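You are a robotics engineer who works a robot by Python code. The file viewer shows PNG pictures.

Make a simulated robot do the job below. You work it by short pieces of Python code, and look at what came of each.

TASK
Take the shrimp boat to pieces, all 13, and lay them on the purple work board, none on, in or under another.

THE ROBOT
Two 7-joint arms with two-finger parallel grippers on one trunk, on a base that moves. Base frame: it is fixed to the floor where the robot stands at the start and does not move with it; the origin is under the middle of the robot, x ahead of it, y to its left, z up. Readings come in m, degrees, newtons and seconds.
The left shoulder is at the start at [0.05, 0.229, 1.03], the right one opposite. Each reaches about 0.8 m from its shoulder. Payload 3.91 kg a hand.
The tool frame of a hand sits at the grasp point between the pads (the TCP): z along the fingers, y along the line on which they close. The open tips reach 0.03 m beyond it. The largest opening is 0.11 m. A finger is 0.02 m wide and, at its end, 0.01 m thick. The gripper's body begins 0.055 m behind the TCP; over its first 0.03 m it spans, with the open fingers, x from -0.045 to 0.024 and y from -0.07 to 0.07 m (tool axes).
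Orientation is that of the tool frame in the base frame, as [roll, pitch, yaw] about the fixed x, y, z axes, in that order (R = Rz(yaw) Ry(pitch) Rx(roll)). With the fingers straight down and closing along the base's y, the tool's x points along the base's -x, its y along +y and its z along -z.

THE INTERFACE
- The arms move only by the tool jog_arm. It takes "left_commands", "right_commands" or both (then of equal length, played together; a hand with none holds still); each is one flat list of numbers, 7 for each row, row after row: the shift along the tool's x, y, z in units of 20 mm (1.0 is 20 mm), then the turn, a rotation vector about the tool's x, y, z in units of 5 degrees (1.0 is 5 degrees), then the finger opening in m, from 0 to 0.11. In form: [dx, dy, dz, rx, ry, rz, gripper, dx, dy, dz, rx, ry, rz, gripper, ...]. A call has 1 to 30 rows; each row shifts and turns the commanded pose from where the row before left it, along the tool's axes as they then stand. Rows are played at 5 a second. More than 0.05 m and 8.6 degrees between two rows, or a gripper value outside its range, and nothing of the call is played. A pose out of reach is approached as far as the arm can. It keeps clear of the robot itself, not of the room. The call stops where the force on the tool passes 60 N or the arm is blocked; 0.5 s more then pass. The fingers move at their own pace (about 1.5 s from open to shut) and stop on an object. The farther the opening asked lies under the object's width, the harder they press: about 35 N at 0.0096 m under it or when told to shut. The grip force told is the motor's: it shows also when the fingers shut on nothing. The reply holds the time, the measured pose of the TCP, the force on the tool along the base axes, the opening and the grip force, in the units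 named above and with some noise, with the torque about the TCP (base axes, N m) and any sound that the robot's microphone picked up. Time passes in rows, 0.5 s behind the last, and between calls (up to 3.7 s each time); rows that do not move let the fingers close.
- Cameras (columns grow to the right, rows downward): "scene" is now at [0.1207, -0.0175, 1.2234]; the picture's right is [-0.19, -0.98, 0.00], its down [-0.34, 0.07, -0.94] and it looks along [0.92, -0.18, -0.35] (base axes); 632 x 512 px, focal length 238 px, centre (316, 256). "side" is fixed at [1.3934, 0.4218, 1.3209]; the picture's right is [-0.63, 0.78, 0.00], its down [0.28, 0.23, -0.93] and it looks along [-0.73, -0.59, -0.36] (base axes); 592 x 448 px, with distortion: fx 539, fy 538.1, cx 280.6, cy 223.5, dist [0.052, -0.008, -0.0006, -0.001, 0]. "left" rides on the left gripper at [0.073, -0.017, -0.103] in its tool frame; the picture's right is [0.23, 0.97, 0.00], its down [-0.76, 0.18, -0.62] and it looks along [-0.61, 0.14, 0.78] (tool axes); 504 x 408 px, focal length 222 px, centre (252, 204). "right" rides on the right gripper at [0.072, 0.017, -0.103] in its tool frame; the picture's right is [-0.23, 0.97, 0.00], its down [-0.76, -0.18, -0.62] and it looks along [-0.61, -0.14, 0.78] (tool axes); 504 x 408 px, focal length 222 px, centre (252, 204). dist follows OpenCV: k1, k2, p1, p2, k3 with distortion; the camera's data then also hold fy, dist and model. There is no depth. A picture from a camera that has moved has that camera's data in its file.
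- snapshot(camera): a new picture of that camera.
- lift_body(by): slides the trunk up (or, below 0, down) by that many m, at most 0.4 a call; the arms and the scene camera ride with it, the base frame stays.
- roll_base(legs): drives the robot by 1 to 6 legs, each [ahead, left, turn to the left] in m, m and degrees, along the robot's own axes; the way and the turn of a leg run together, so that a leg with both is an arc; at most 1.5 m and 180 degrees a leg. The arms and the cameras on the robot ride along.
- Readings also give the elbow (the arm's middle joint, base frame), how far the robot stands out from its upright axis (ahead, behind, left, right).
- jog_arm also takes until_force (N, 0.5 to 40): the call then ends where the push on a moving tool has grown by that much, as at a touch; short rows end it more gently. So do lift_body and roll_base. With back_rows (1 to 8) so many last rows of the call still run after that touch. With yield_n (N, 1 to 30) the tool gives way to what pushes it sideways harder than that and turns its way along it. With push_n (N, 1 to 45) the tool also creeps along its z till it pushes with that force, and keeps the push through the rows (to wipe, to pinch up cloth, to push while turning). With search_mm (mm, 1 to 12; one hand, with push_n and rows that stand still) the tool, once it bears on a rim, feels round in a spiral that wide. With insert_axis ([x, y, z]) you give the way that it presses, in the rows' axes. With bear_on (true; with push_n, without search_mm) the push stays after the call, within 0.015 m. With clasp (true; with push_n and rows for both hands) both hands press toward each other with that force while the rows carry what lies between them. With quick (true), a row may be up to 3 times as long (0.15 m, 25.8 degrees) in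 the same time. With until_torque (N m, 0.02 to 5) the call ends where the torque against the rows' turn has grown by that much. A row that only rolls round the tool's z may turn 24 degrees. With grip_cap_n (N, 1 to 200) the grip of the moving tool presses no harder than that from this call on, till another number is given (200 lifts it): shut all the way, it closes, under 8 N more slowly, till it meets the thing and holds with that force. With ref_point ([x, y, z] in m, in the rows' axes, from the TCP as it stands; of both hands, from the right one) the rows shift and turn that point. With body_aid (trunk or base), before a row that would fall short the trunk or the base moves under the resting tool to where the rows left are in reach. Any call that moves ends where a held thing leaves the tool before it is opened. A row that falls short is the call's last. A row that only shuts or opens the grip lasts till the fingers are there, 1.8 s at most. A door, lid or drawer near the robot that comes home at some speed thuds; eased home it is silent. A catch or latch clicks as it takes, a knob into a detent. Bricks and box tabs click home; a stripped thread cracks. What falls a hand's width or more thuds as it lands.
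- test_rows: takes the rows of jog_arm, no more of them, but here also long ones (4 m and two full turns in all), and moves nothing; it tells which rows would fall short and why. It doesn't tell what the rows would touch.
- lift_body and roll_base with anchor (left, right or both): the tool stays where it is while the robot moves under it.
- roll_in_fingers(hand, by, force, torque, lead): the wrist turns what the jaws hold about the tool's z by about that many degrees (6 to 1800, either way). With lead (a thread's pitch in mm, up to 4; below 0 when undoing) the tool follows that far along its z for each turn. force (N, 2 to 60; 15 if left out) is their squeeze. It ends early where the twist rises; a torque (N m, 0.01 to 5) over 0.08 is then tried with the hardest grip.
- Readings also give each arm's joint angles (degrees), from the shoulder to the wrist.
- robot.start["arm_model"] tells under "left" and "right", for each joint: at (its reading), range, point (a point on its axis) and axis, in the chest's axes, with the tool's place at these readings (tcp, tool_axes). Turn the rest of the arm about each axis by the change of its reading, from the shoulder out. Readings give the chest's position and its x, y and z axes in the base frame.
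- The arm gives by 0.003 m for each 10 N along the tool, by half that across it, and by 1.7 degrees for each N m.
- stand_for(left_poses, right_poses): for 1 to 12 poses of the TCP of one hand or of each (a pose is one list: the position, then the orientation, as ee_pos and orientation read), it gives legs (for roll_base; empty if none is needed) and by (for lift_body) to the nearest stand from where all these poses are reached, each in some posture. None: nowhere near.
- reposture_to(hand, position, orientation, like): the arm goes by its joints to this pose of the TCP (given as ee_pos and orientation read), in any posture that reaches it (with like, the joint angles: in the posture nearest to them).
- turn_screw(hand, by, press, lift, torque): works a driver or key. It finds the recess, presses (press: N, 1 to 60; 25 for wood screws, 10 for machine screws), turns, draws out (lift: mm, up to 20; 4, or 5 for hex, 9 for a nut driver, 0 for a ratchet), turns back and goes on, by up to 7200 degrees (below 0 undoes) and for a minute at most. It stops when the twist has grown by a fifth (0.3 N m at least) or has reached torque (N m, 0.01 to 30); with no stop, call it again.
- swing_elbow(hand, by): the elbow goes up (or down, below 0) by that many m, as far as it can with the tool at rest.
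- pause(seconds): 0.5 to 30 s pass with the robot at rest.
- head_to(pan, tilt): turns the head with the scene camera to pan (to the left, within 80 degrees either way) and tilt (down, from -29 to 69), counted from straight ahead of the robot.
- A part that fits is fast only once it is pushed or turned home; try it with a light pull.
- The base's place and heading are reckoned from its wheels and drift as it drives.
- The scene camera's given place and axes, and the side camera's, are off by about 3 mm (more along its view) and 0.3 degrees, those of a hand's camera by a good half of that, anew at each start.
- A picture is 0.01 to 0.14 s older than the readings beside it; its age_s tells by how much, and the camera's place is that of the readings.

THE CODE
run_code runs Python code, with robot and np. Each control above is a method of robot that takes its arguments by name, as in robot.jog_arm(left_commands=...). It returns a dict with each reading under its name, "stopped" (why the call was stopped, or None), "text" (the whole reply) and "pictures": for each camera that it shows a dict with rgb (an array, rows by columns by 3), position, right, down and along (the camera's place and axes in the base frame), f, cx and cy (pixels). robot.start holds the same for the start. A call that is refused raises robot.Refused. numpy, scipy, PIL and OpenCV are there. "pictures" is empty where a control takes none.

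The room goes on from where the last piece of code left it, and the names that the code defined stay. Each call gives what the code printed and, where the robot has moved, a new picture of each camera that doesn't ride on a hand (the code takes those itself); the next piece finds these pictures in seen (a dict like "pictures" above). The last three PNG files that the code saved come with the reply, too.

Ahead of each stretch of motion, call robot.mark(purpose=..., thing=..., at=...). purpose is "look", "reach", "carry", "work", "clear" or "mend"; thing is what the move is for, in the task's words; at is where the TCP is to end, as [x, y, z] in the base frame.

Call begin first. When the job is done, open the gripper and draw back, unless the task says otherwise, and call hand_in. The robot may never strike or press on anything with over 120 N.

Request:
begin()

```text
The code runs in /workdir/runs/start0.
time: 0.0
left_ee_pos: [0.3996, 0.1181, 1.2239]
left_orientation: [-179.9, 0.0, -180.0]
left_ft_force: [1.0, 0.6, 0.0]
left_moment: [0.0, -0.02, -0.02]
left_width: 0.1102
left_grasp_force: 0.1
left_joint angles: [145.6, 19.9, -104.3, 66.9, -43.0, 115.2, -128.8]
left_elbow: [0.2228, 0.3159, 1.2725]
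right_ee_pos: [0.3493, -0.2272, 1.1844]
right_orientation: [179.9, 0.1, 180.0]
right_ft_force: [0.1, -1.5, -0.2]
right_moment: [-0.01, -0.01, 0.01]
right_width: 0.11
right_grasp_force: 0.0
right_joint angles: [149.9, 43.3, -105.6, 91.0, -45.1, 115.2, -128.0]
right_elbow: [0.1759, -0.4289, 1.2342]
trunk travel left (down, up): [-0.25, 0.253]
robot x, y, heading: [0.0009, 0.0007, 0.4]
stands out: [0.447, 0.295, 0.387, 0.497]
chest position: [0.0003, 0.0001, 1.0299]
chest axes: [[1.0, 0.0, 0.0], [0.0, 1.0, 0.0], [0.0, 0.0, 1.0]]
head pan, tilt: [-10.8, 20.4]
at 0 s; pictures: scene, side
```

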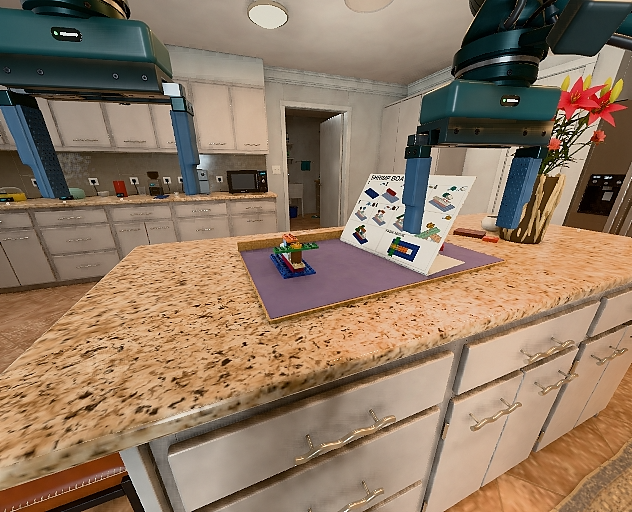

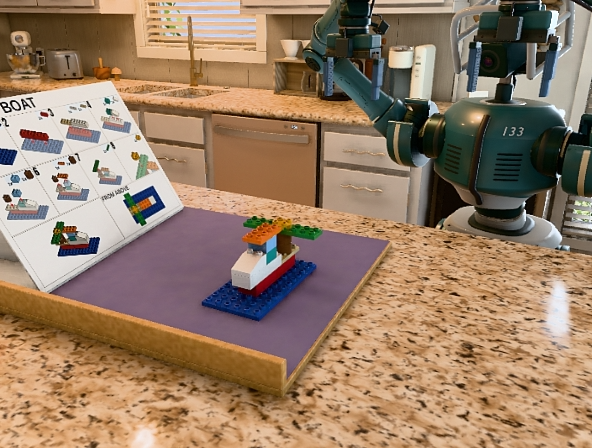

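```python
from PIL import Image
import cv2
print(robot.start.keys())
for k,v in robot.start['pictures'].items():
    print(k,{a:(b if a!='rgb' else b.shape) for a,b in v.items()})
print(robot.start['arm_model'])
def crop(p,box,s,name):
    im=Image.fromarray(p['rgb'] if isinstance(p,dict) else p).crop(box)
    im=im.resize((int(im.width*s),int(im.height*s)),Image.LANCZOS); im.save(name)
P=robot.start['pictures']
crop(P['side'],(180,190,340,330),7,'a.png')
crop(P['side'],(0,70,200,300),5,'b.png')
crop(P['scene'],(230,160,510,330),4,'c.png')
```

```text
dict_keys(['stopped', 'text', 'time', 'left_ee_pos', 'left_orientation', 'left_ft_force', 'left_moment', 'left_width', 'left_grasp_force', 'left_joint angles', 'left_elbow', 'right_ee_pos', 'right_orientation', 'right_ft_force', 'right_moment', 'right_width', 'right_grasp_force', 'right_joint angles', 'right_elbow', 'trunk travel left (down, up)', 'robot x, y, heading', 'stands out', 'chest position', 'chest axes', 'head pan, tilt', 'pictures', 'arm_model'])
scene {'position': array([ 0.1207, -0.0175,  1.2234]), 'right': array([-0.1875, -0.9823,  0.    ]), 'down': array([-0.3422,  0.0653, -0.9374]), 'along': array([ 0.9207, -0.1758, -0.3483]), 'f': 238.1, 'cx': 316.0, 'cy': 256.0, 'age_s': 0.024, 'rgb': (512, 632, 3)}
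right {'position': array([ 0.2761, -0.2097,  1.2883]), 'right': array([ 2.288e-01,  9.734e-01, -9.000e-04]), 'down': array([ 0.7621, -0.1785,  0.6225]), 'along': array([ 0.6058, -0.1432, -0.7827]), 'f': 222.1, 'cx': 252.0, 'cy': 204.0, 'age_s': 0.038, 'rgb': (408, 504, 3)}
left {'position': array([0.3282, 0.1001, 1.3277]), 'right': array([-0.2293,  0.9734, -0.0017]), 'down': array([0.7611, 0.1803, 0.6231]), 'along': array([ 0.6067,  0.1416, -0.7822]), 'f': 222.1, 'cx': 252.0, 'cy': 204.0, 'age_s': 0.041, 'rgb': (408, 504, 3)}
side {'position': array([1.3934, 0.4218, 1.3209]), 'right': array([-0.63  ,  0.7766,  0.    ]), 'down': array([ 0.2776,  0.2252, -0.9339]), 'along': array([-0.7253, -0.5884, -0.3574]), 'f': 539.0, 'cx': 280.6, 'cy': 223.5, 'fy': 538.1, 'dist': array([ 0.052 , -0.008 , -0.0006, -0.001 ,  0.    ]), 'model': 'radial', 'age_s': 0.052, 'rgb': (448, 592, 3)}
{'left': {'at': [145.58, 19.9, -104.3, 66.9, -43.03, 115.16, -128.77], 'range': [[-66.0, 170.0], [-23.0, 147.0], [-147.0, 147.0], [2.0, 144.0], [-164.0, 164.0], [-115.0, 115.0], [-172.0, 172.0]], 'point': [[0.05, 0.1646, 0.0], [0.05, 0.229, 0.0], [0.0994, 0.2607, 0.0721], [0.2226, 0.3163, 0.2431], [0.2838, 0.2621, 0.2972], [0.3996, 0.1184, 0.3842], [0.3996, 0.1183, 0.3292]], 'axis': [[0.0, -1.0, 0.0], [-0.8249, 0.0, 0.5653], [-0.5315, -0.3404, -0.7756], [0.7518, 0.2323, -0.6171], [-0.5675, 0.7045, -0.4262], [0.7787, 0.6274, 0.0002], [-0.0008, 0.0007, 1.0]], 'slides': [False, False, False, False, False, False, False], 'tcp': [0.3997, 0.1182, 0.1942], 'tool_axes': [[-1.0, -0.0016, -0.0008], [-0.0016, 1.0, -0.0007], [0.0008, -0.0007, -1.0]]}, 'right': {'at': [149.92, 43.32, -105.61, 90.98, -45.14, 115.16, -127.99], 'range': [[-66.0, 170.0], [-23.0, 147.0], [-147.0, 147.0], [2.0, 144.0], [-164.0, 164.0],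 [-115.0, 115.0], [-172.0, 172.0]], 'point': [[0.05, -0.1646, 0.0], [0.05, -0.229, 0.0], [0.0839, -0.2928, 0.0586], [0.1743, -0.4277, 0.2039], [0.2353, -0.3727, 0.2575], [0.3491, -0.2274, 0.3444], [0.3491, -0.2273, 0.2894]], 'axis': [[0.0, -1.0, 0.0], [0.8653, 0.0, -0.5012], [0.3646, -0.686, 0.6296], [-0.7409, 0.1958, 0.6425], [0.5577, 0.7124, 0.426], [-0.7879, 0.6158, 0.0016], [-0.0007, 0.0017, -1.0]], 'slides': [False, False, False, False, False, False, False], 'tcp': [0.349, -0.2271, 0.1544], 'tool_axes': [[-1.0, 0.0005, 0.0007], [0.0005, 1.0, 0.0017], [-0.0007, 0.0017, -1.0]]}}
at 0 s; pictures: a.png, b.png, c.png
```

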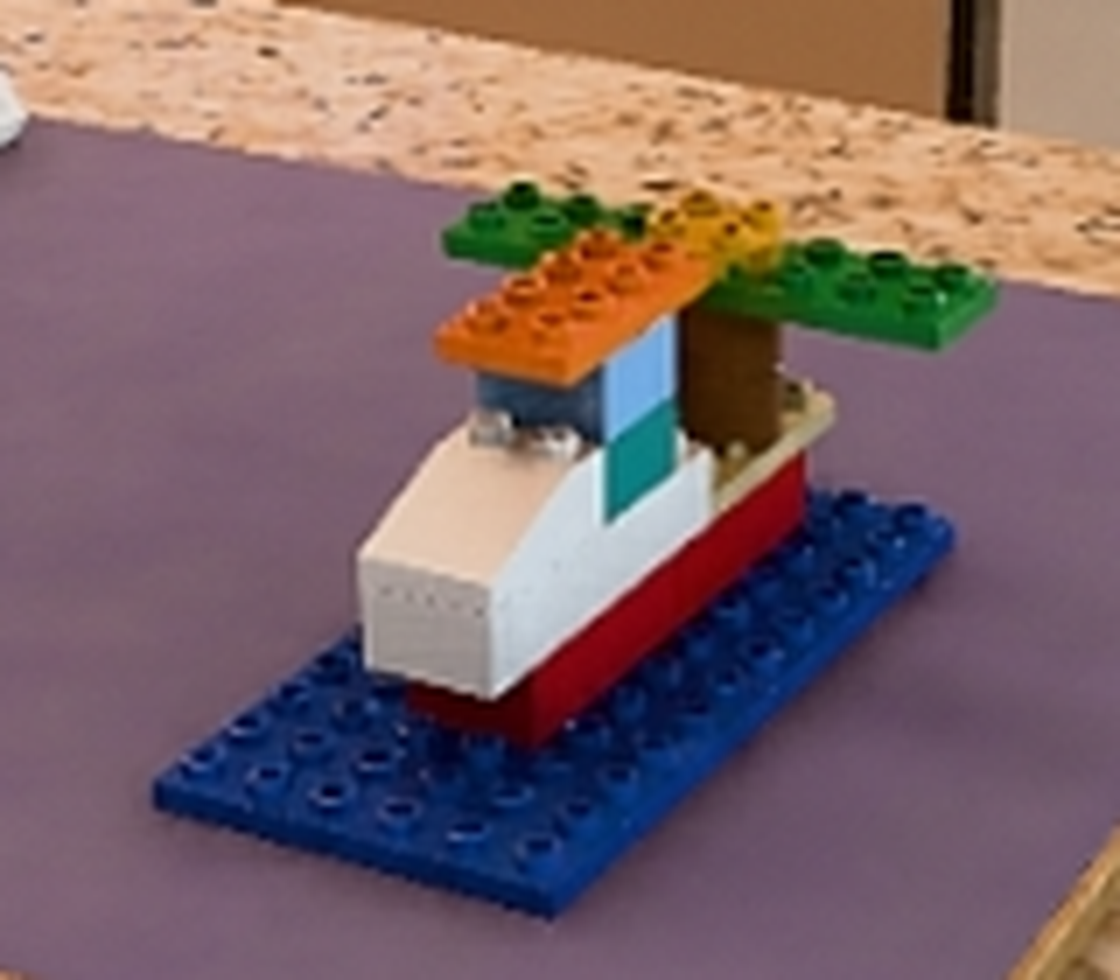

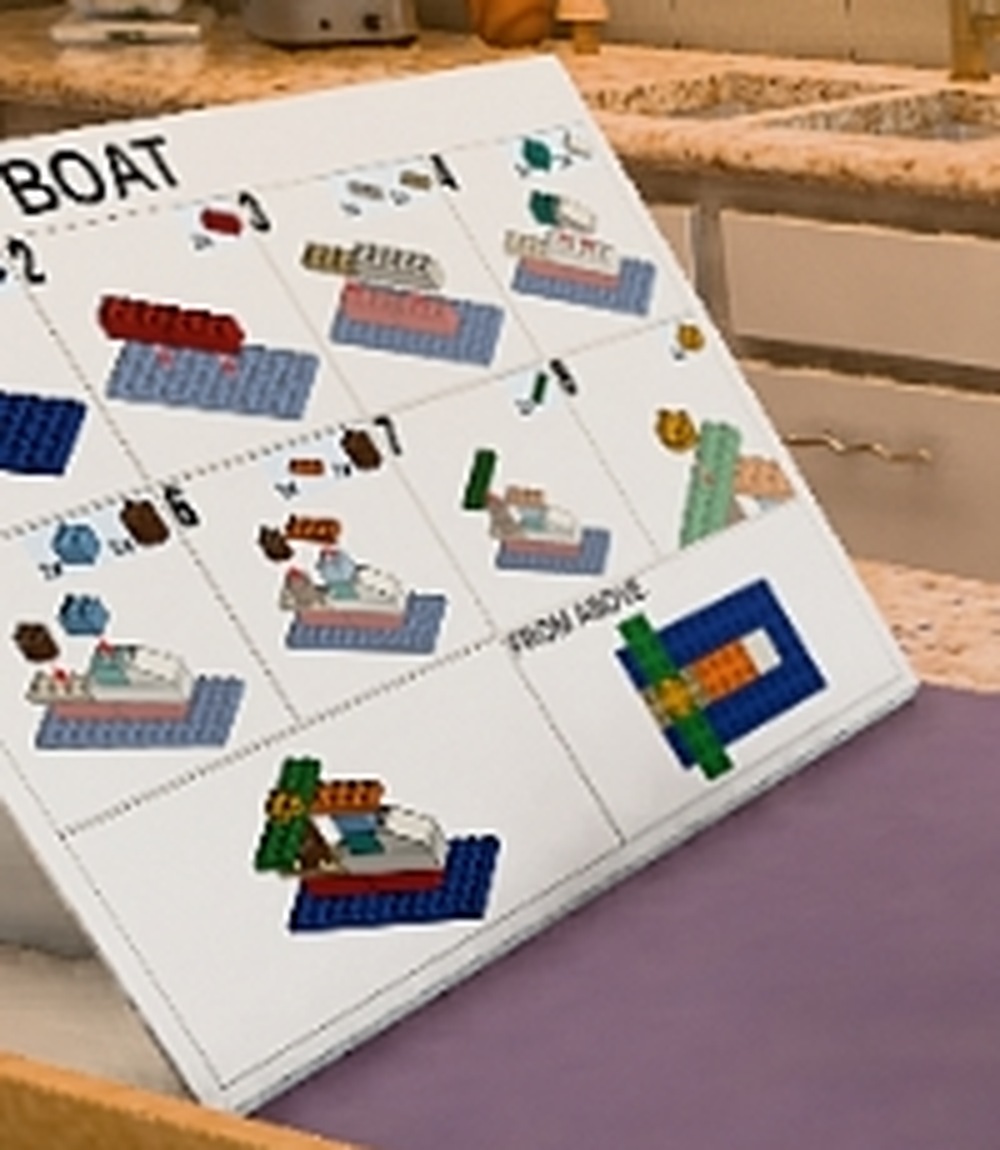

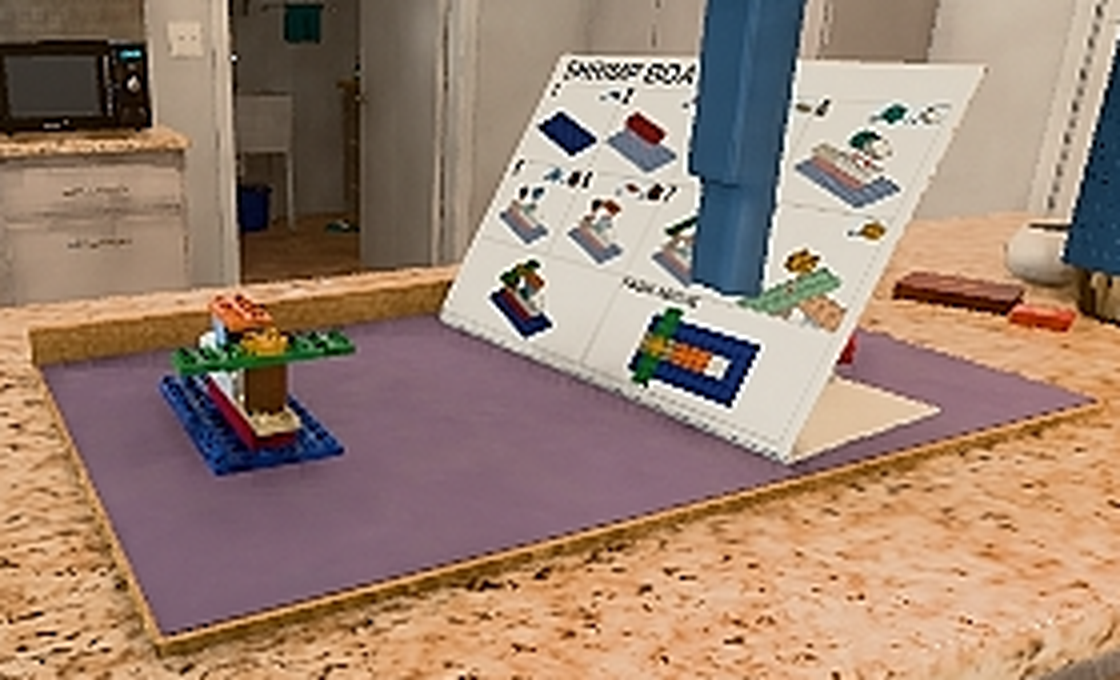

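```python
def snap(cam,n=1):
    ps=[robot.snapshot(camera=cam)['pictures'][cam] for i in range(n)]
    p=dict(ps[-1]); p['rgb']=np.mean([q['rgb'].astype(float) for q in ps],0).round().astype(np.uint8)
    return p
r=robot.snapshot(camera='left'); print(r.keys(), r['text'])
S0=snap('side',6); C0=snap('scene',6); L0=snap('left',3); R0=snap('right',3)
crop(L0,(0,0,504,408),2,'a.png'); crop(R0,(0,0,504,408),2,'b.png')
crop(S0,(180,190,340,330),7,'c.png')
```

```text
dict_keys(['stopped', 'text', 'taken', 'pictures']) taken
at 0 s; pictures: a.png, b.png, c.png
```

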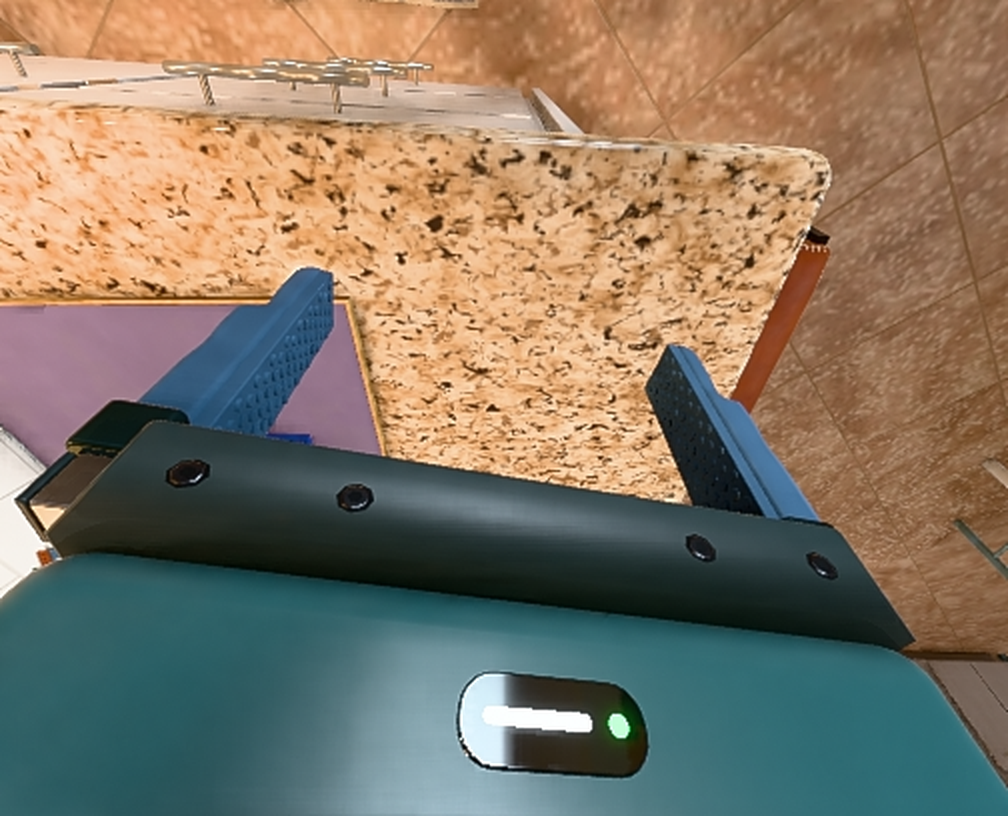

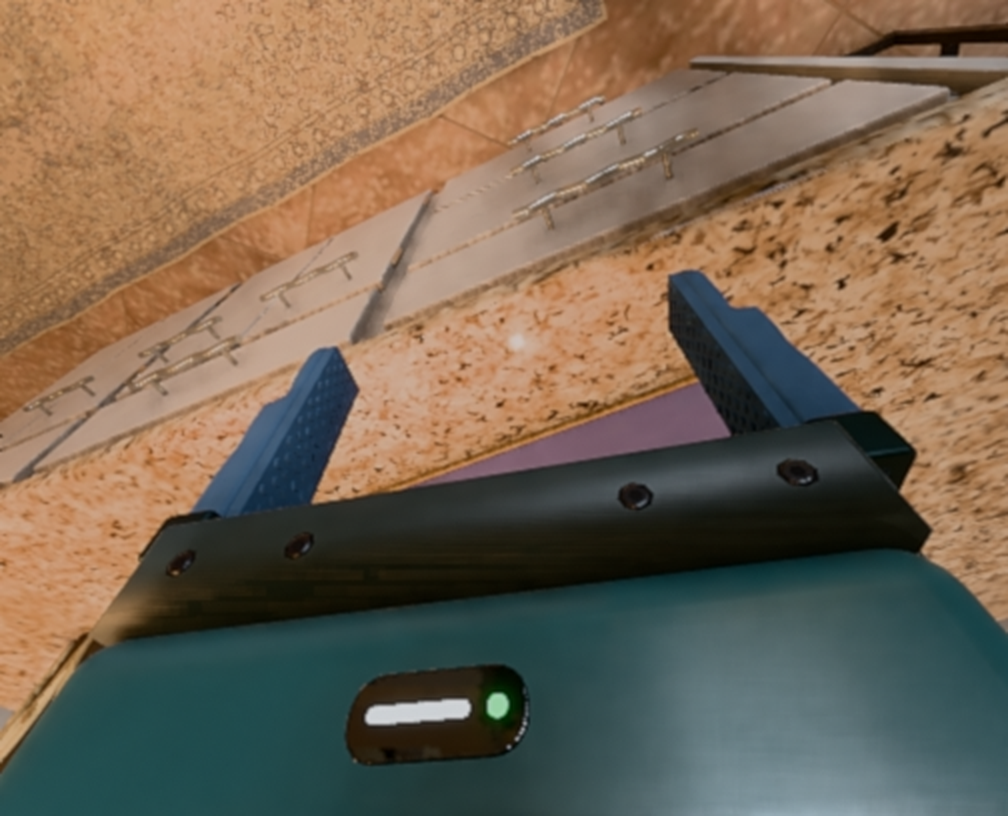

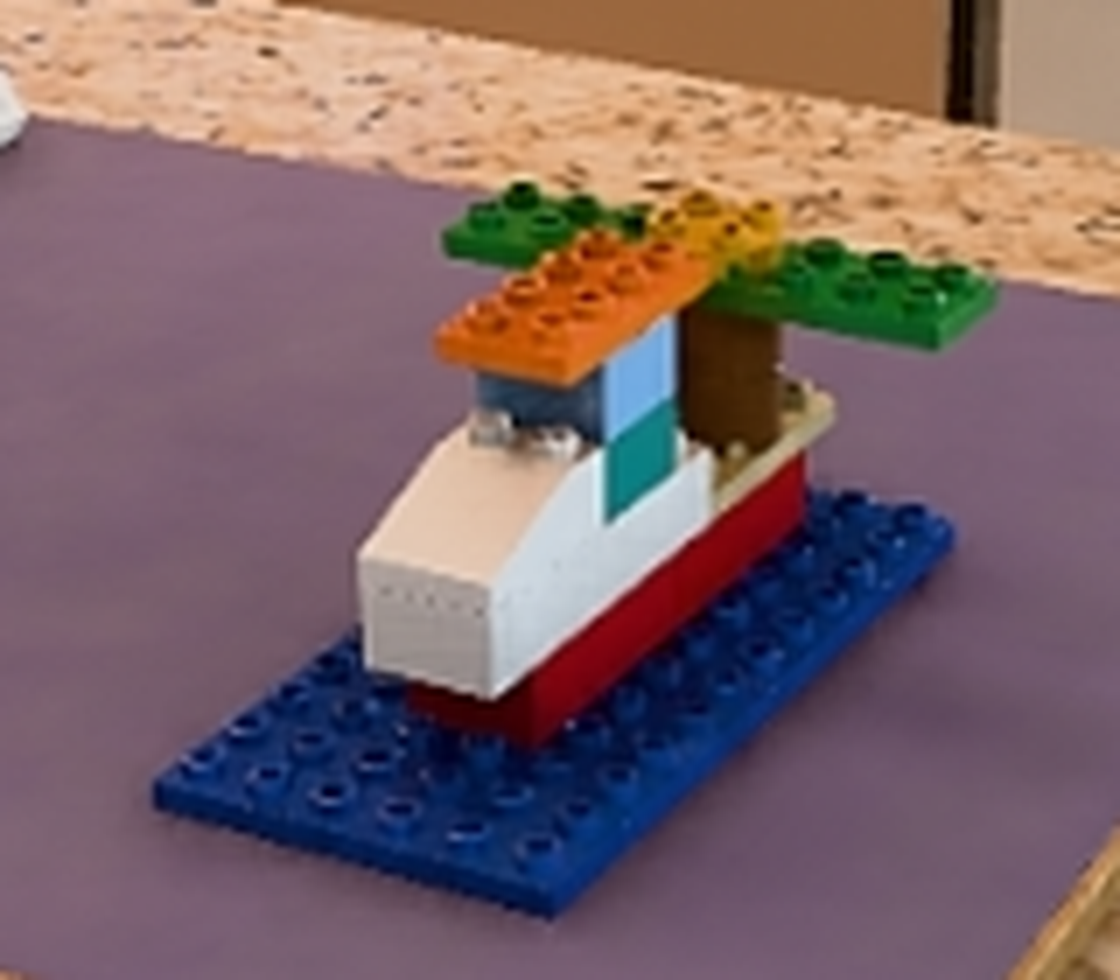

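```python
def ray(p,u,v):
    if 'dist' in p:
        K=np.array([[p['f'],0,p['cx']],[0,p['fy'],p['cy']],[0,0,1]])
        x,y=cv2.undistortPoints(np.array([[[u,v]]],float),K,np.array(p['dist']))[0,0]
    else:
        x,y=(u-p['cx'])/p['f'],(v-p['cy'])/p['f']
    d=np.array(p['along'])+x*np.array(p['right'])+y*np.array(p['down'])
    return np.array(p['position']),d/np.linalg.norm(d)
def proj(p,X):
    X=np.atleast_2d(X)-p['position']
    c=np.stack([X@p['right'],X@p['down'],X@p['along']],1)
    x,y=c[:,0]/c[:,2],c[:,1]/c[:,2]
    if 'dist' in p:
        k1,k2,p1,p2,k3=p['dist']; r2=x*x+y*y; k=1+k1*r2+k2*r2**2+k3*r2**3
        x,y=x*k+2*p1*x*y+p2*(r2+2*x*x), y*k+p1*(r2+2*y*y)+2*p2*x*y
    return np.stack([p['f']*x+p['cx'],p.get('fy',p['f'])*y+p['cy']],1)
def tri(*obs):
    A=np.zeros((3,3));b=np.zeros(3);rs=[]
    for p,u,v in obs:
        o,d=ray(p,u,v);M=np.eye(3)-np.outer(d,d);A+=M;b+=M@o;rs.append((o,M))
    X=np.linalg.solve(A,b)
    return X.round(4),[round(float(np.linalg.norm(M@(X-o))),4) for o,M in rs]
def onz(p,u,v,z):
    o,d=ray(p,u,v); return o+d*(z-o[2])/d[2]
def gcrop(p,box,s,name,step=10,pts=None,lines=None):
    from PIL import ImageDraw
    im=Image.fromarray(p['rgb']).crop(box); im=im.resize((int(im.width*s),int(im.height*s)),Image.BICUBIC)
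    d=ImageDraw.Draw(im)
    f=lambda q:((q[0]-box[0]+.5)*s,(q[1]-box[1]+.5)*s)
    if step:
        for u in range((box[0]//step+1)*step,box[2],step):
            x=f((u,0))[0]; d.line([(x,0),(x,8)],fill='yellow'); d.text((x+2,8),str(u),fill='yellow')
        for v in range((box[1]//step+1)*step,box[3],step):
            y=f((0,v))[1]; d.line([(0,y),(8,y)],fill='yellow'); d.text((10,y-5),str(v),fill='yellow')
    if pts is not None:
        for q in pts:
            x,y=f(q); d.ellipse([x-2,y-2,x+2,y+2],outline='cyan')
    if lines is not None:
        for a,b,*c in lines: d.line([f(a),f(b)],fill=c[0] if c else 'cyan')
    im.save(name)
gcrop(C0,(260,222,330,286),14,'a.png')
gcrop(C0,(230,220,520,330),4,'b.png')
crop(S0,(0,0,592,448),2,'c.png')
```

```text
at 0 s; pictures: a.png, b.png, c.png
```

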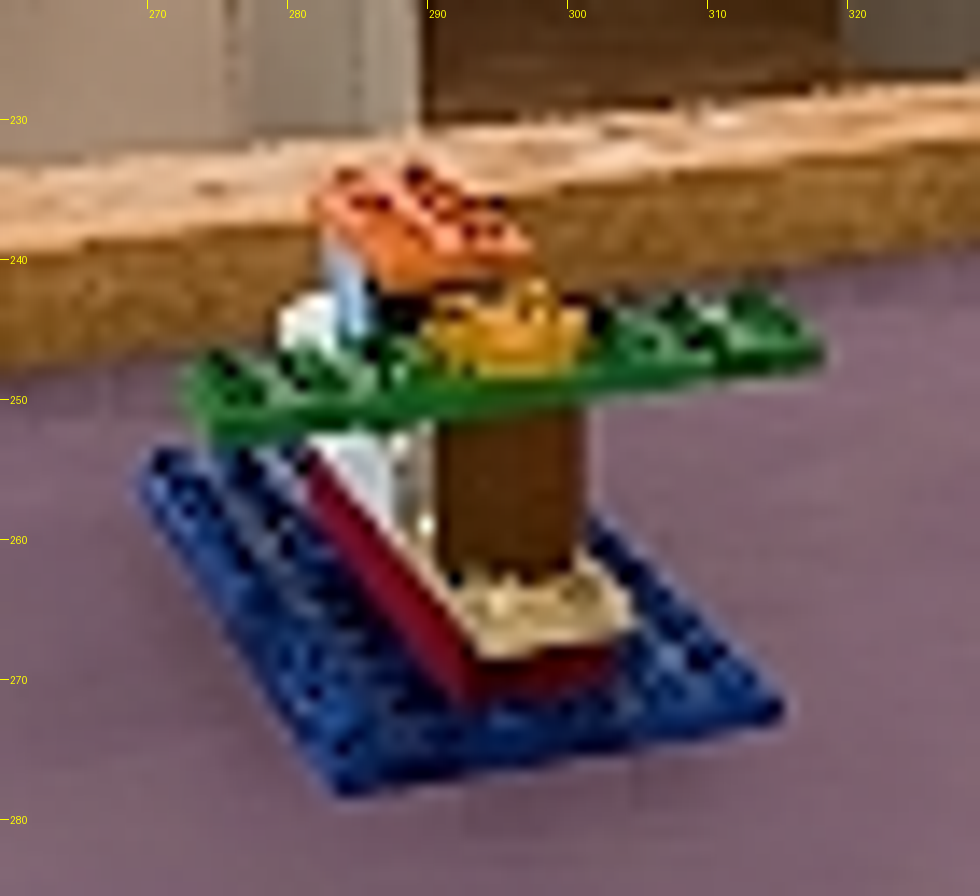

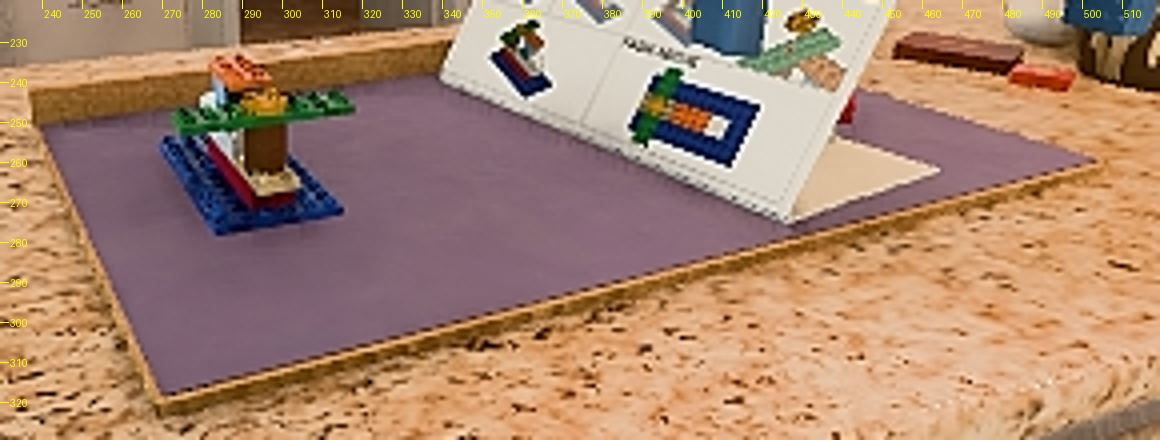

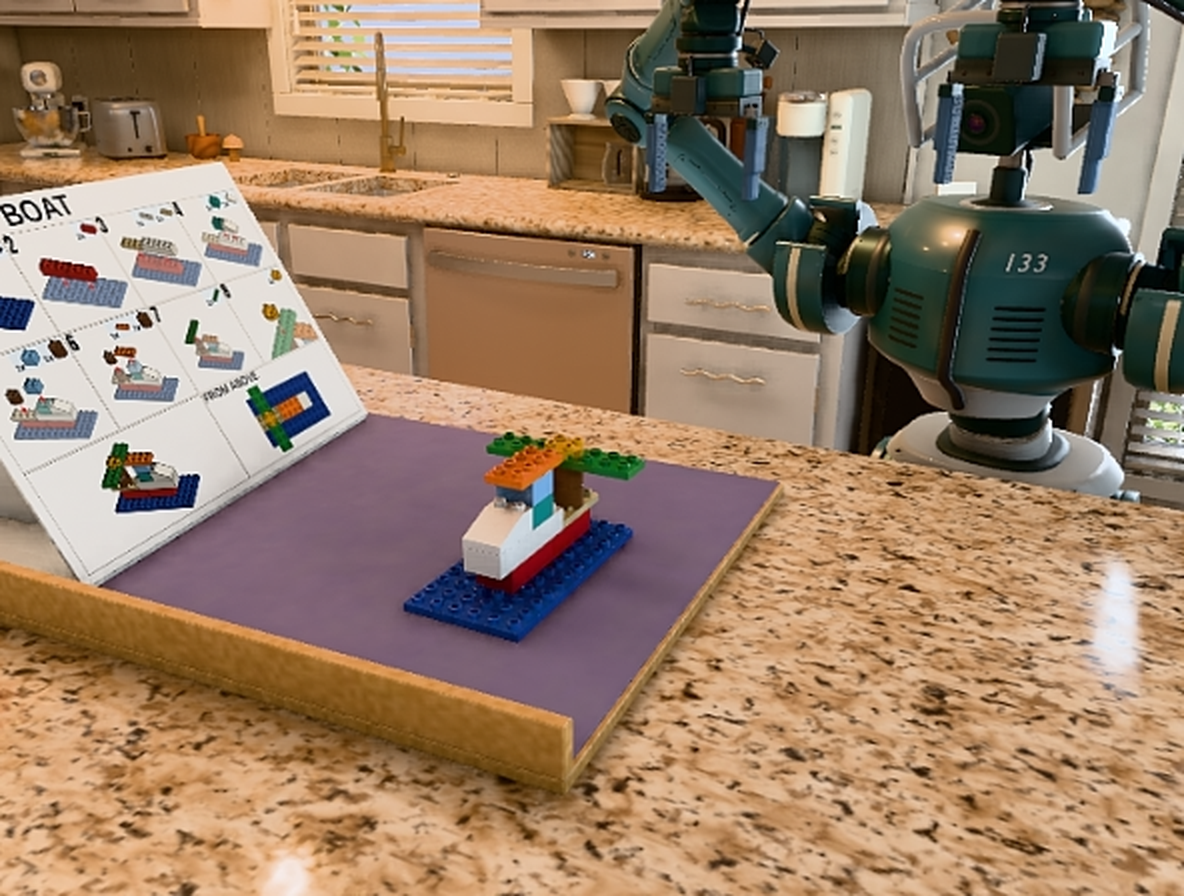

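```python
s7=lambda x,y:(x/7+179.5,y/7+189.5)
print('plate stern+y bottom',tri((S0,*s7(957,550)),(C0,283.8,278.4)))
print('plate bow+y top',tri((S0,*s7(557,893)),(C0,269.3,255.8)))
print('green +y stern top',tri((S0,*s7(998,283)),(C0,274.6,251.2)))
print('green -y bow',tri((S0,*s7(443,235)),(C0,314,243.5)))
print('board near left',tri((S0,389.3,241),(C0,269.8,319)))
print('sheet near',tri((S0,184,207),(C0,427,275)))
print('sheet far',tri((S0,46,292.5),(C0,339.5,239.5)))
print('sheet top near',tri((S0,111,81),(C0,476.5,176)))
print('rail top left',tri((S0,286,359),(C0,237.5,241.5)))
```

```text
plate stern+y bottom (array([ 0.7288, -0.0417,  0.9327]), [0.0004, 0.0004])
plate bow+y top (array([ 0.9125, -0.0047,  0.9371]), [0.0015, 0.0015])
green +y stern top (array([ 0.7435, -0.0217,  1.0099]), [0.0002, 0.0002])
green -y bow (array([ 0.7971, -0.1407,  1.0085]), [0.0003, 0.0003])
board near left (array([ 0.5466, -0.0031,  0.9311]), [0.0015, 0.0015])
sheet near (array([ 0.6644, -0.4408,  0.9364]), [0.0017, 0.0017])
sheet far (array([ 1.0561, -0.2978,  0.9374]), [0.0003, 0.0003])
sheet top near (array([ 0.7158, -0.5797,  1.1979]), [0.0037, 0.0037])
rail top left (array([0.9989, 0.109 , 0.9683]), [0.0005, 0.0005])
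at 0 s; pictures: none, as the robot has not moved
```

```python
gcrop(C0,(0,256,632,512),2,'a.png',step=50)
gcrop(L0,(0,0,504,200),2.5,'b.png',step=50)
gcrop(R0,(0,0,504,260),2.5,'c.png',step=50)
for uv in [(300,186),(450,213),(592,254)]: print('side edge',onz(S0,*uv,0.92).round(3))
for uv in [(0,52),(200,66),(380,77)]: print('L edge',onz(L0,*uv,0.91).round(3))
for uv in [(0,245),(250,143),(500,42)]: print('R edge',onz(R0,*uv,0.91).round(3))
```

```text
side edge [ 0.341 -0.368  0.92 ]
side edge [0.297 0.009 0.92 ]
side edge [0.348 0.291 0.92 ]
L edge [ 0.448 -0.276  0.91 ]
L edge [0.395 0.029 0.91 ]
L edge [0.343 0.32  0.91 ]
R edge [ 0.552 -0.936  0.91 ]
R edge [ 0.433 -0.251  0.91 ]
R edge [0.369 0.119 0.91 ]
at 0 s; pictures: a.png, b.png, c.png
```

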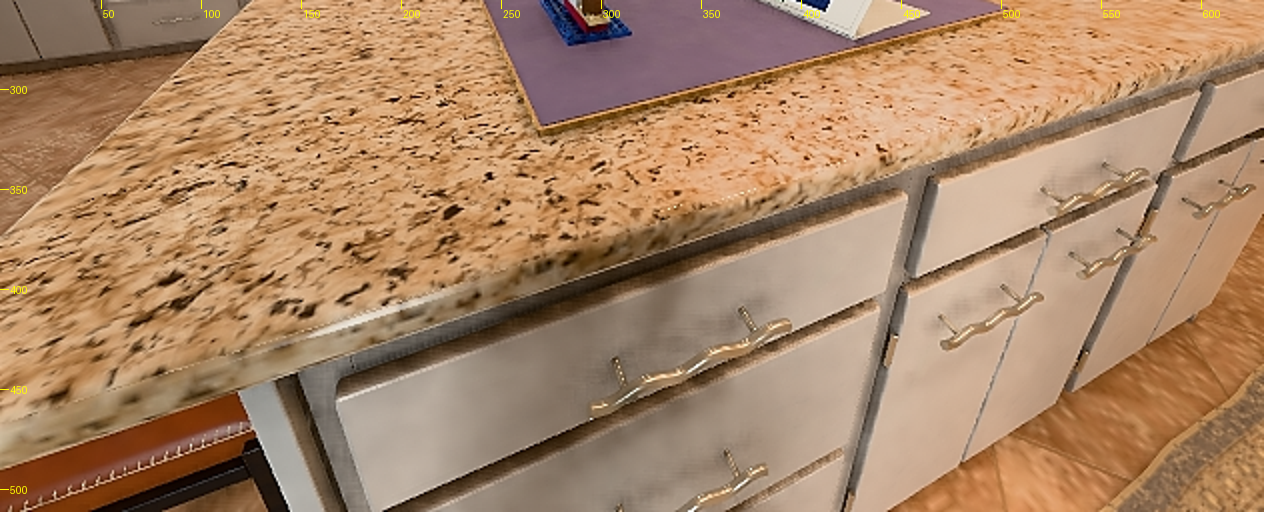

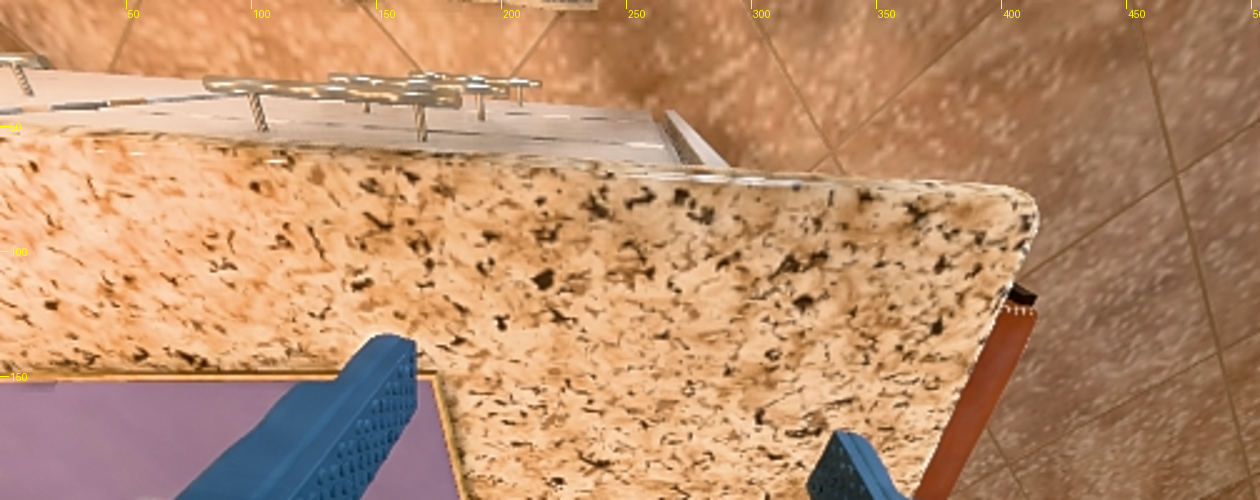

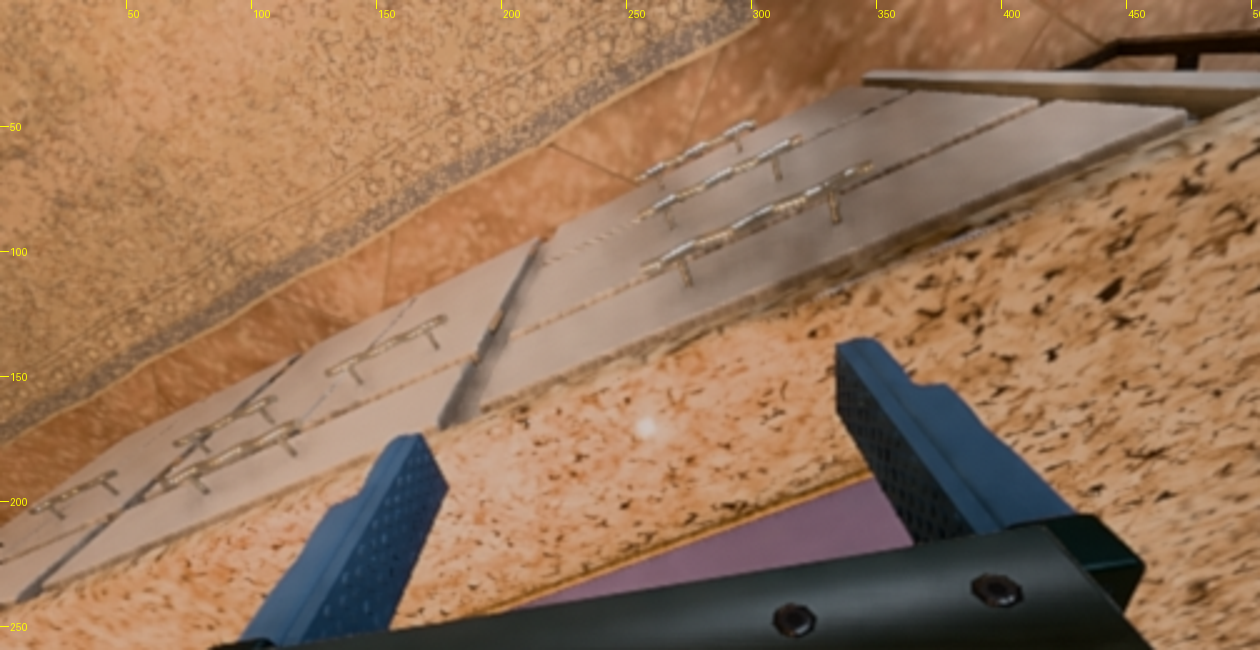

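```python
robot.mark(purpose='look',thing='shrimp boat and the room in front of the base',at=[0.3996,0.1181,1.2239])
r=robot.head_to(pan=-11,tilt=44); print(r['text'])
C1=snap('scene',2)
gcrop(C1,(0,0,632,512),2,'a.png',step=50)
```

```text
time: 1.3
left_ee_pos: [0.3996, 0.1181, 1.2239]
left_orientation: [-179.9, 0.0, -180.0]
left_ft_force: [-0.1, -0.3, 0.8]
left_moment: [0.02, 0.01, -0.01]
left_width: 0.1102
left_grasp_force: 0.0
left_joint angles: [145.6, 19.9, -104.3, 66.9, -43.0, 115.2, -128.8]
left_elbow: [0.2228, 0.3159, 1.2725]
right_ee_pos: [0.3493, -0.2272, 1.1844]
right_orientation: [179.9, 0.1, 180.0]
right_ft_force: [0.1, -0.2, 0.1]
right_moment: [0.01, 0.01, 0.03]
right_width: 0.11
right_grasp_force: 0.1
right_joint angles: [149.9, 43.3, -105.6, 91.0, -45.1, 115.2, -128.0]
right_elbow: [0.1759, -0.4289, 1.2342]
trunk travel left (down, up): [-0.25, 0.253]
robot x, y, heading: [0.0009, 0.0007, 0.4]
stands out: [0.447, 0.295, 0.387, 0.497]
chest position: [0.0003, 0.0001, 1.0299]
chest axes: [[1.0, 0.0, 0.0], [0.0, 1.0, 0.0], [0.0, 0.0, 1.0]]
head pan, tilt: [-10.9, 44.0]
at 1 s; pictures: scene, side, a.png
```

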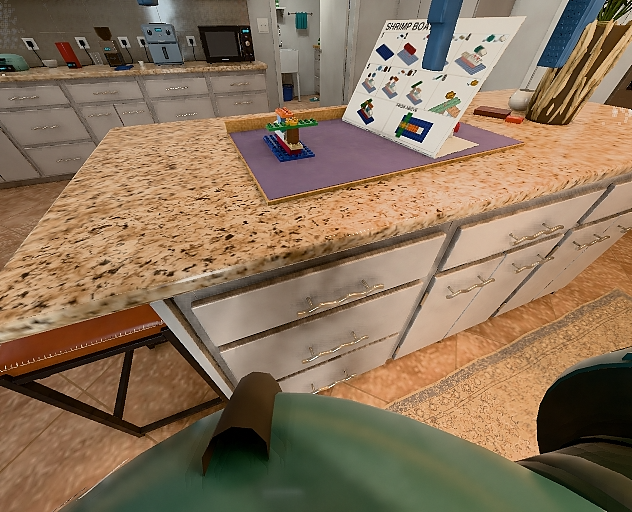

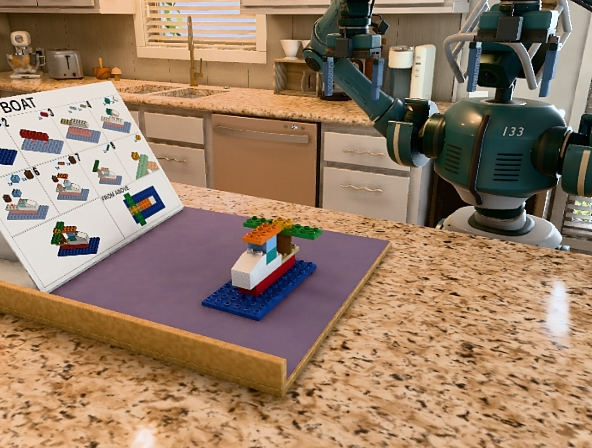

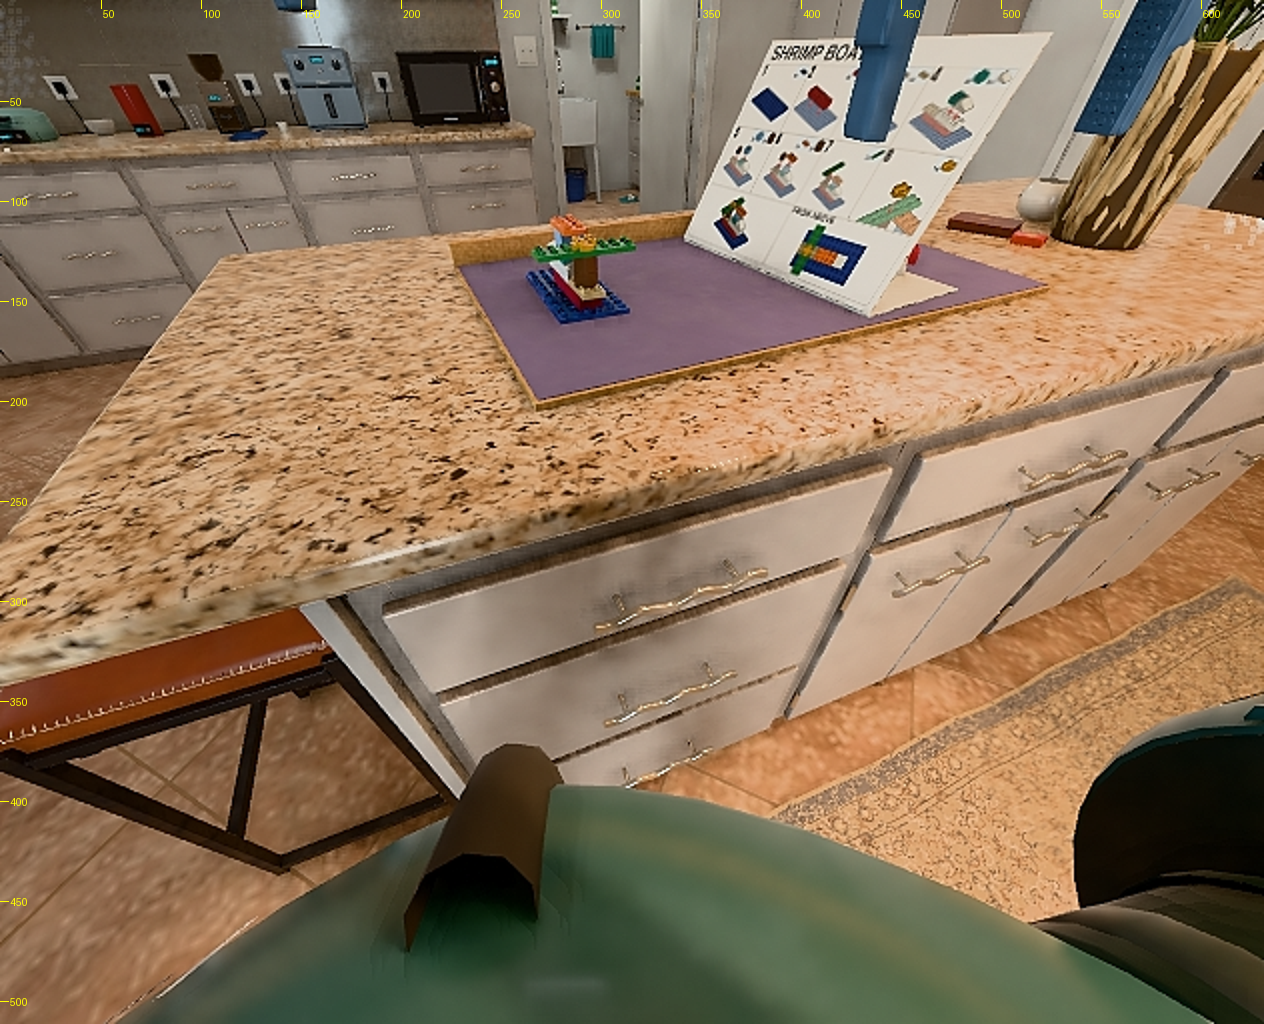

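```python
from scipy.optimize import least_squares
from scipy.spatial.transform import Rotation as Rot
PIT=0.016;HB=0.0192;HP=0.0064
def mkparts(a):
    z1=HP;z2=HP+HB
    return dict(blue=(0,12,-3,3,0,z1),red1=(a+1,a+5,-1,1,z1,z2),red2=(a+5,a+9,-1,1,z1,z2),tan=(a,a+4,-1,1,z2,z2+HP),
     white=(a+4,a+10,-1,1,z2,z2+HB),brown1=(a+1,a+3,-1,1,z2+HP,z2+HP+HB),brown2=(a+1,a+3,-1,1,z2+HP+HB,z2+HP+2*HB),
     green=(a+1,a+3,-4,4,z2+HP+2*HB,z2+2*HP+2*HB),yellow=(a+1,a+3,-1,1,z2+2*HP+2*HB,z2+3*HP+2*HB),
     teal=(a+5,a+7,-1,1,z2+HB,z2+2*HB),slope=(a+7,a+10,-1,1,z2+HB,z2+2*HB),ltblue=(a+5,a+7,-1,1,z2+2*HB,z2+3*HB),orange=(a+4,a+8,-1,1,z2+3*HB,z2+3*HB+HP))
def b2w(B,uwz):
    # B=(x,y,z,heading deg) of the plate's stern middle bottom; uwz in m
    c,s=np.cos(np.radians(B[3])),np.sin(np.radians(B[3]))
    return np.array(uwz)@np.array([[c,s,0],[-s,c,0],[0,0,1]])+np.array(B[:3])
def obsl(a):
    z2=HP+HB
    o=[((12,-3,HP),(153,785)),((12,3,HP),(557,893)),((0,3,HP),(958,530)),((12,-3,0),(153,808)),((12,3,0),(557,918)),((0,3,0),(957,550)),
    ((a+10,-1,z2),(365,668)),((a+10,1,z2),(494,699)),((a+9,1,HP),(533,748)),((a+1,1,z2),(806,452)),
    ((a+8,-1,z2+3*HB+HP),(436,335)),((a+8,1,z2+3*HB+HP),(570,360)),((a+3,-4,.0768),(443,235)),((a+3,4,.0768),(938,323)),((a+1,4,.0768),(998,283)),((a+7,1,z2+HB),(609,523))]
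    return o
def res(x):
    B=x[:4];r=[]
    for (u,w,z),q in obsl(x[4]): r+=list(proj(S0,b2w(B,[u*PIT,w*PIT,z]))[0]-s7(*q))
    for (u,w,z),q in [((0,3,0),(283.8,278.4)),((0,-3,0),(315.5,273)),((12,3,HP),(269.3,255.8)),((x[4]+1,4,.0768),(274.6,251.2))]:
        r+=list(proj(C0,b2w(B,[u*PIT,w*PIT,z]))[0]-q)
    return np.array(r)
f=least_squares(res,[0.74,-0.09,0.932,12,1]); print(f.x, f.fun.round(1))
B0=f.x[:4]; PARTS=mkparts(round(f.x[4]))
def boxlines(p,B,pt,col='cyan'):
    u0,u1,w0,w1,z0,z1=pt
    V=np.array([[u*PIT,w*PIT,z] for u in(u0,u1) for w in(w0,w1) for z in(z0,z1)])
    q=proj(p,b2w(B,V))
    return [(q[i],q[j],col) for i in range(8) for j in range(i) if bin(i^j).count('1')==1]
def overlay(p,B,names,name,s=7,box=None,extra=[]):
    ls=sum([boxlines(p,B,PARTS[n]) for n in names],[])+extra
    if box is None:
        q=np.array([l[0] for l in ls]+[l[1] for l in ls]); H,W=p['rgb'].shape[:2]
        box=(max(0,int(q[:,0].min())-12),max(0,int(q[:,1].min())-12),min(W,int(q[:,0].max())+12),min(H,int(q[:,1].max())+12))
    s=min(s,1200/(box[2]-box[0]),1100/(box[3]-box[1]))
    gcrop(p,box,s,name,lines=ls)
overlay(S0,B0,list(PARTS),'a.png')
print('handle',tri((L0,82,33),(R0,257.5,107),(C1,383,285)),tri((L0,184,40),(R0,348,66),(C1,297.5,314)))
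```

```text
[ 0.73615572 -0.08930445  0.93260046 11.42006605  0.04550717] [-0.5 -0.3 -0.1  0.3  0.3 -1.3 -0.2  0.3 -0.   0.8  0.3 -0.7 -0.5  0.2
  0.1  0.6  0.4  0.8  0.3 -0.7 -0.2 -0.5 -0.2 -0.1 -0.4 -0.7  0.8  0.6
  0.6 -0.5 -0.   0.7  0.2  0.4  0.4  0.4  0.1 -1.   0.7  0.5]
handle (array([ 0.4149, -0.2294,  0.7675]), [0.0005, 0.0014, 0.0012]) (array([ 0.3814, -0.0319,  0.7593]), [0.0008, 0.0021, 0.0028])
at 1 s; pictures: a.png
```

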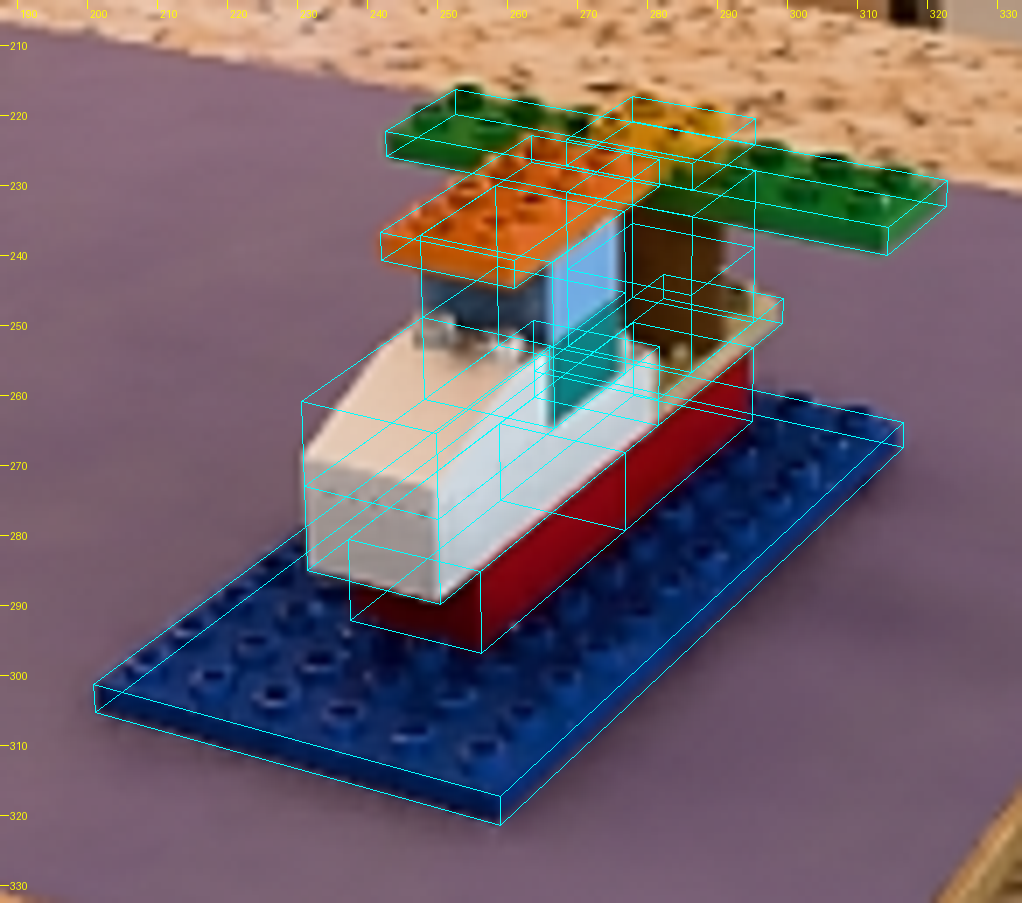

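```python
def Rm(o): return Rot.from_euler('xyz',o,degrees=True).as_matrix()
def toolbox(p,pos,R,bx,col='cyan'):
    x0,x1,y0,y1,z0,z1=bx
    V=np.array([[x,y,z] for x in(x0,x1) for y in(y0,y1) for z in(z0,z1)])@R.T+pos
    q=proj(p,V)
    return [(q[i],q[j],col) for i in range(8) for j in range(i) if bin(i^j).count('1')==1]
def handlines(p,st,h):
    pos=np.array(st[h+'_ee_pos']);R=Rm(st[h+'_orientation']);w=st[h+'_width']/2
    return toolbox(p,pos,R,(-.01,.01,w,w+.01,0,.03))+toolbox(p,pos,R,(-.01,.01,-w-.01,-w,0,.03))+toolbox(p,pos,R,(-.045,.024,-.07,.07,-.085,-.055),'yellow')
st=robot.start
gcrop(S0,(300,0,592,110),4.2,'a.png',lines=handlines(S0,st,'left')+handlines(S0,st,'right'))
gcrop(C0,(380,0,632,250),4,'b.png',lines=handlines(C0,st,'right'))
gcrop(L0,(80,110,420,280),3.5,'c.png',lines=handlines(L0,st,'left')[:24])
```

```text
at 1 s; pictures: a.png, b.png, c.png
```

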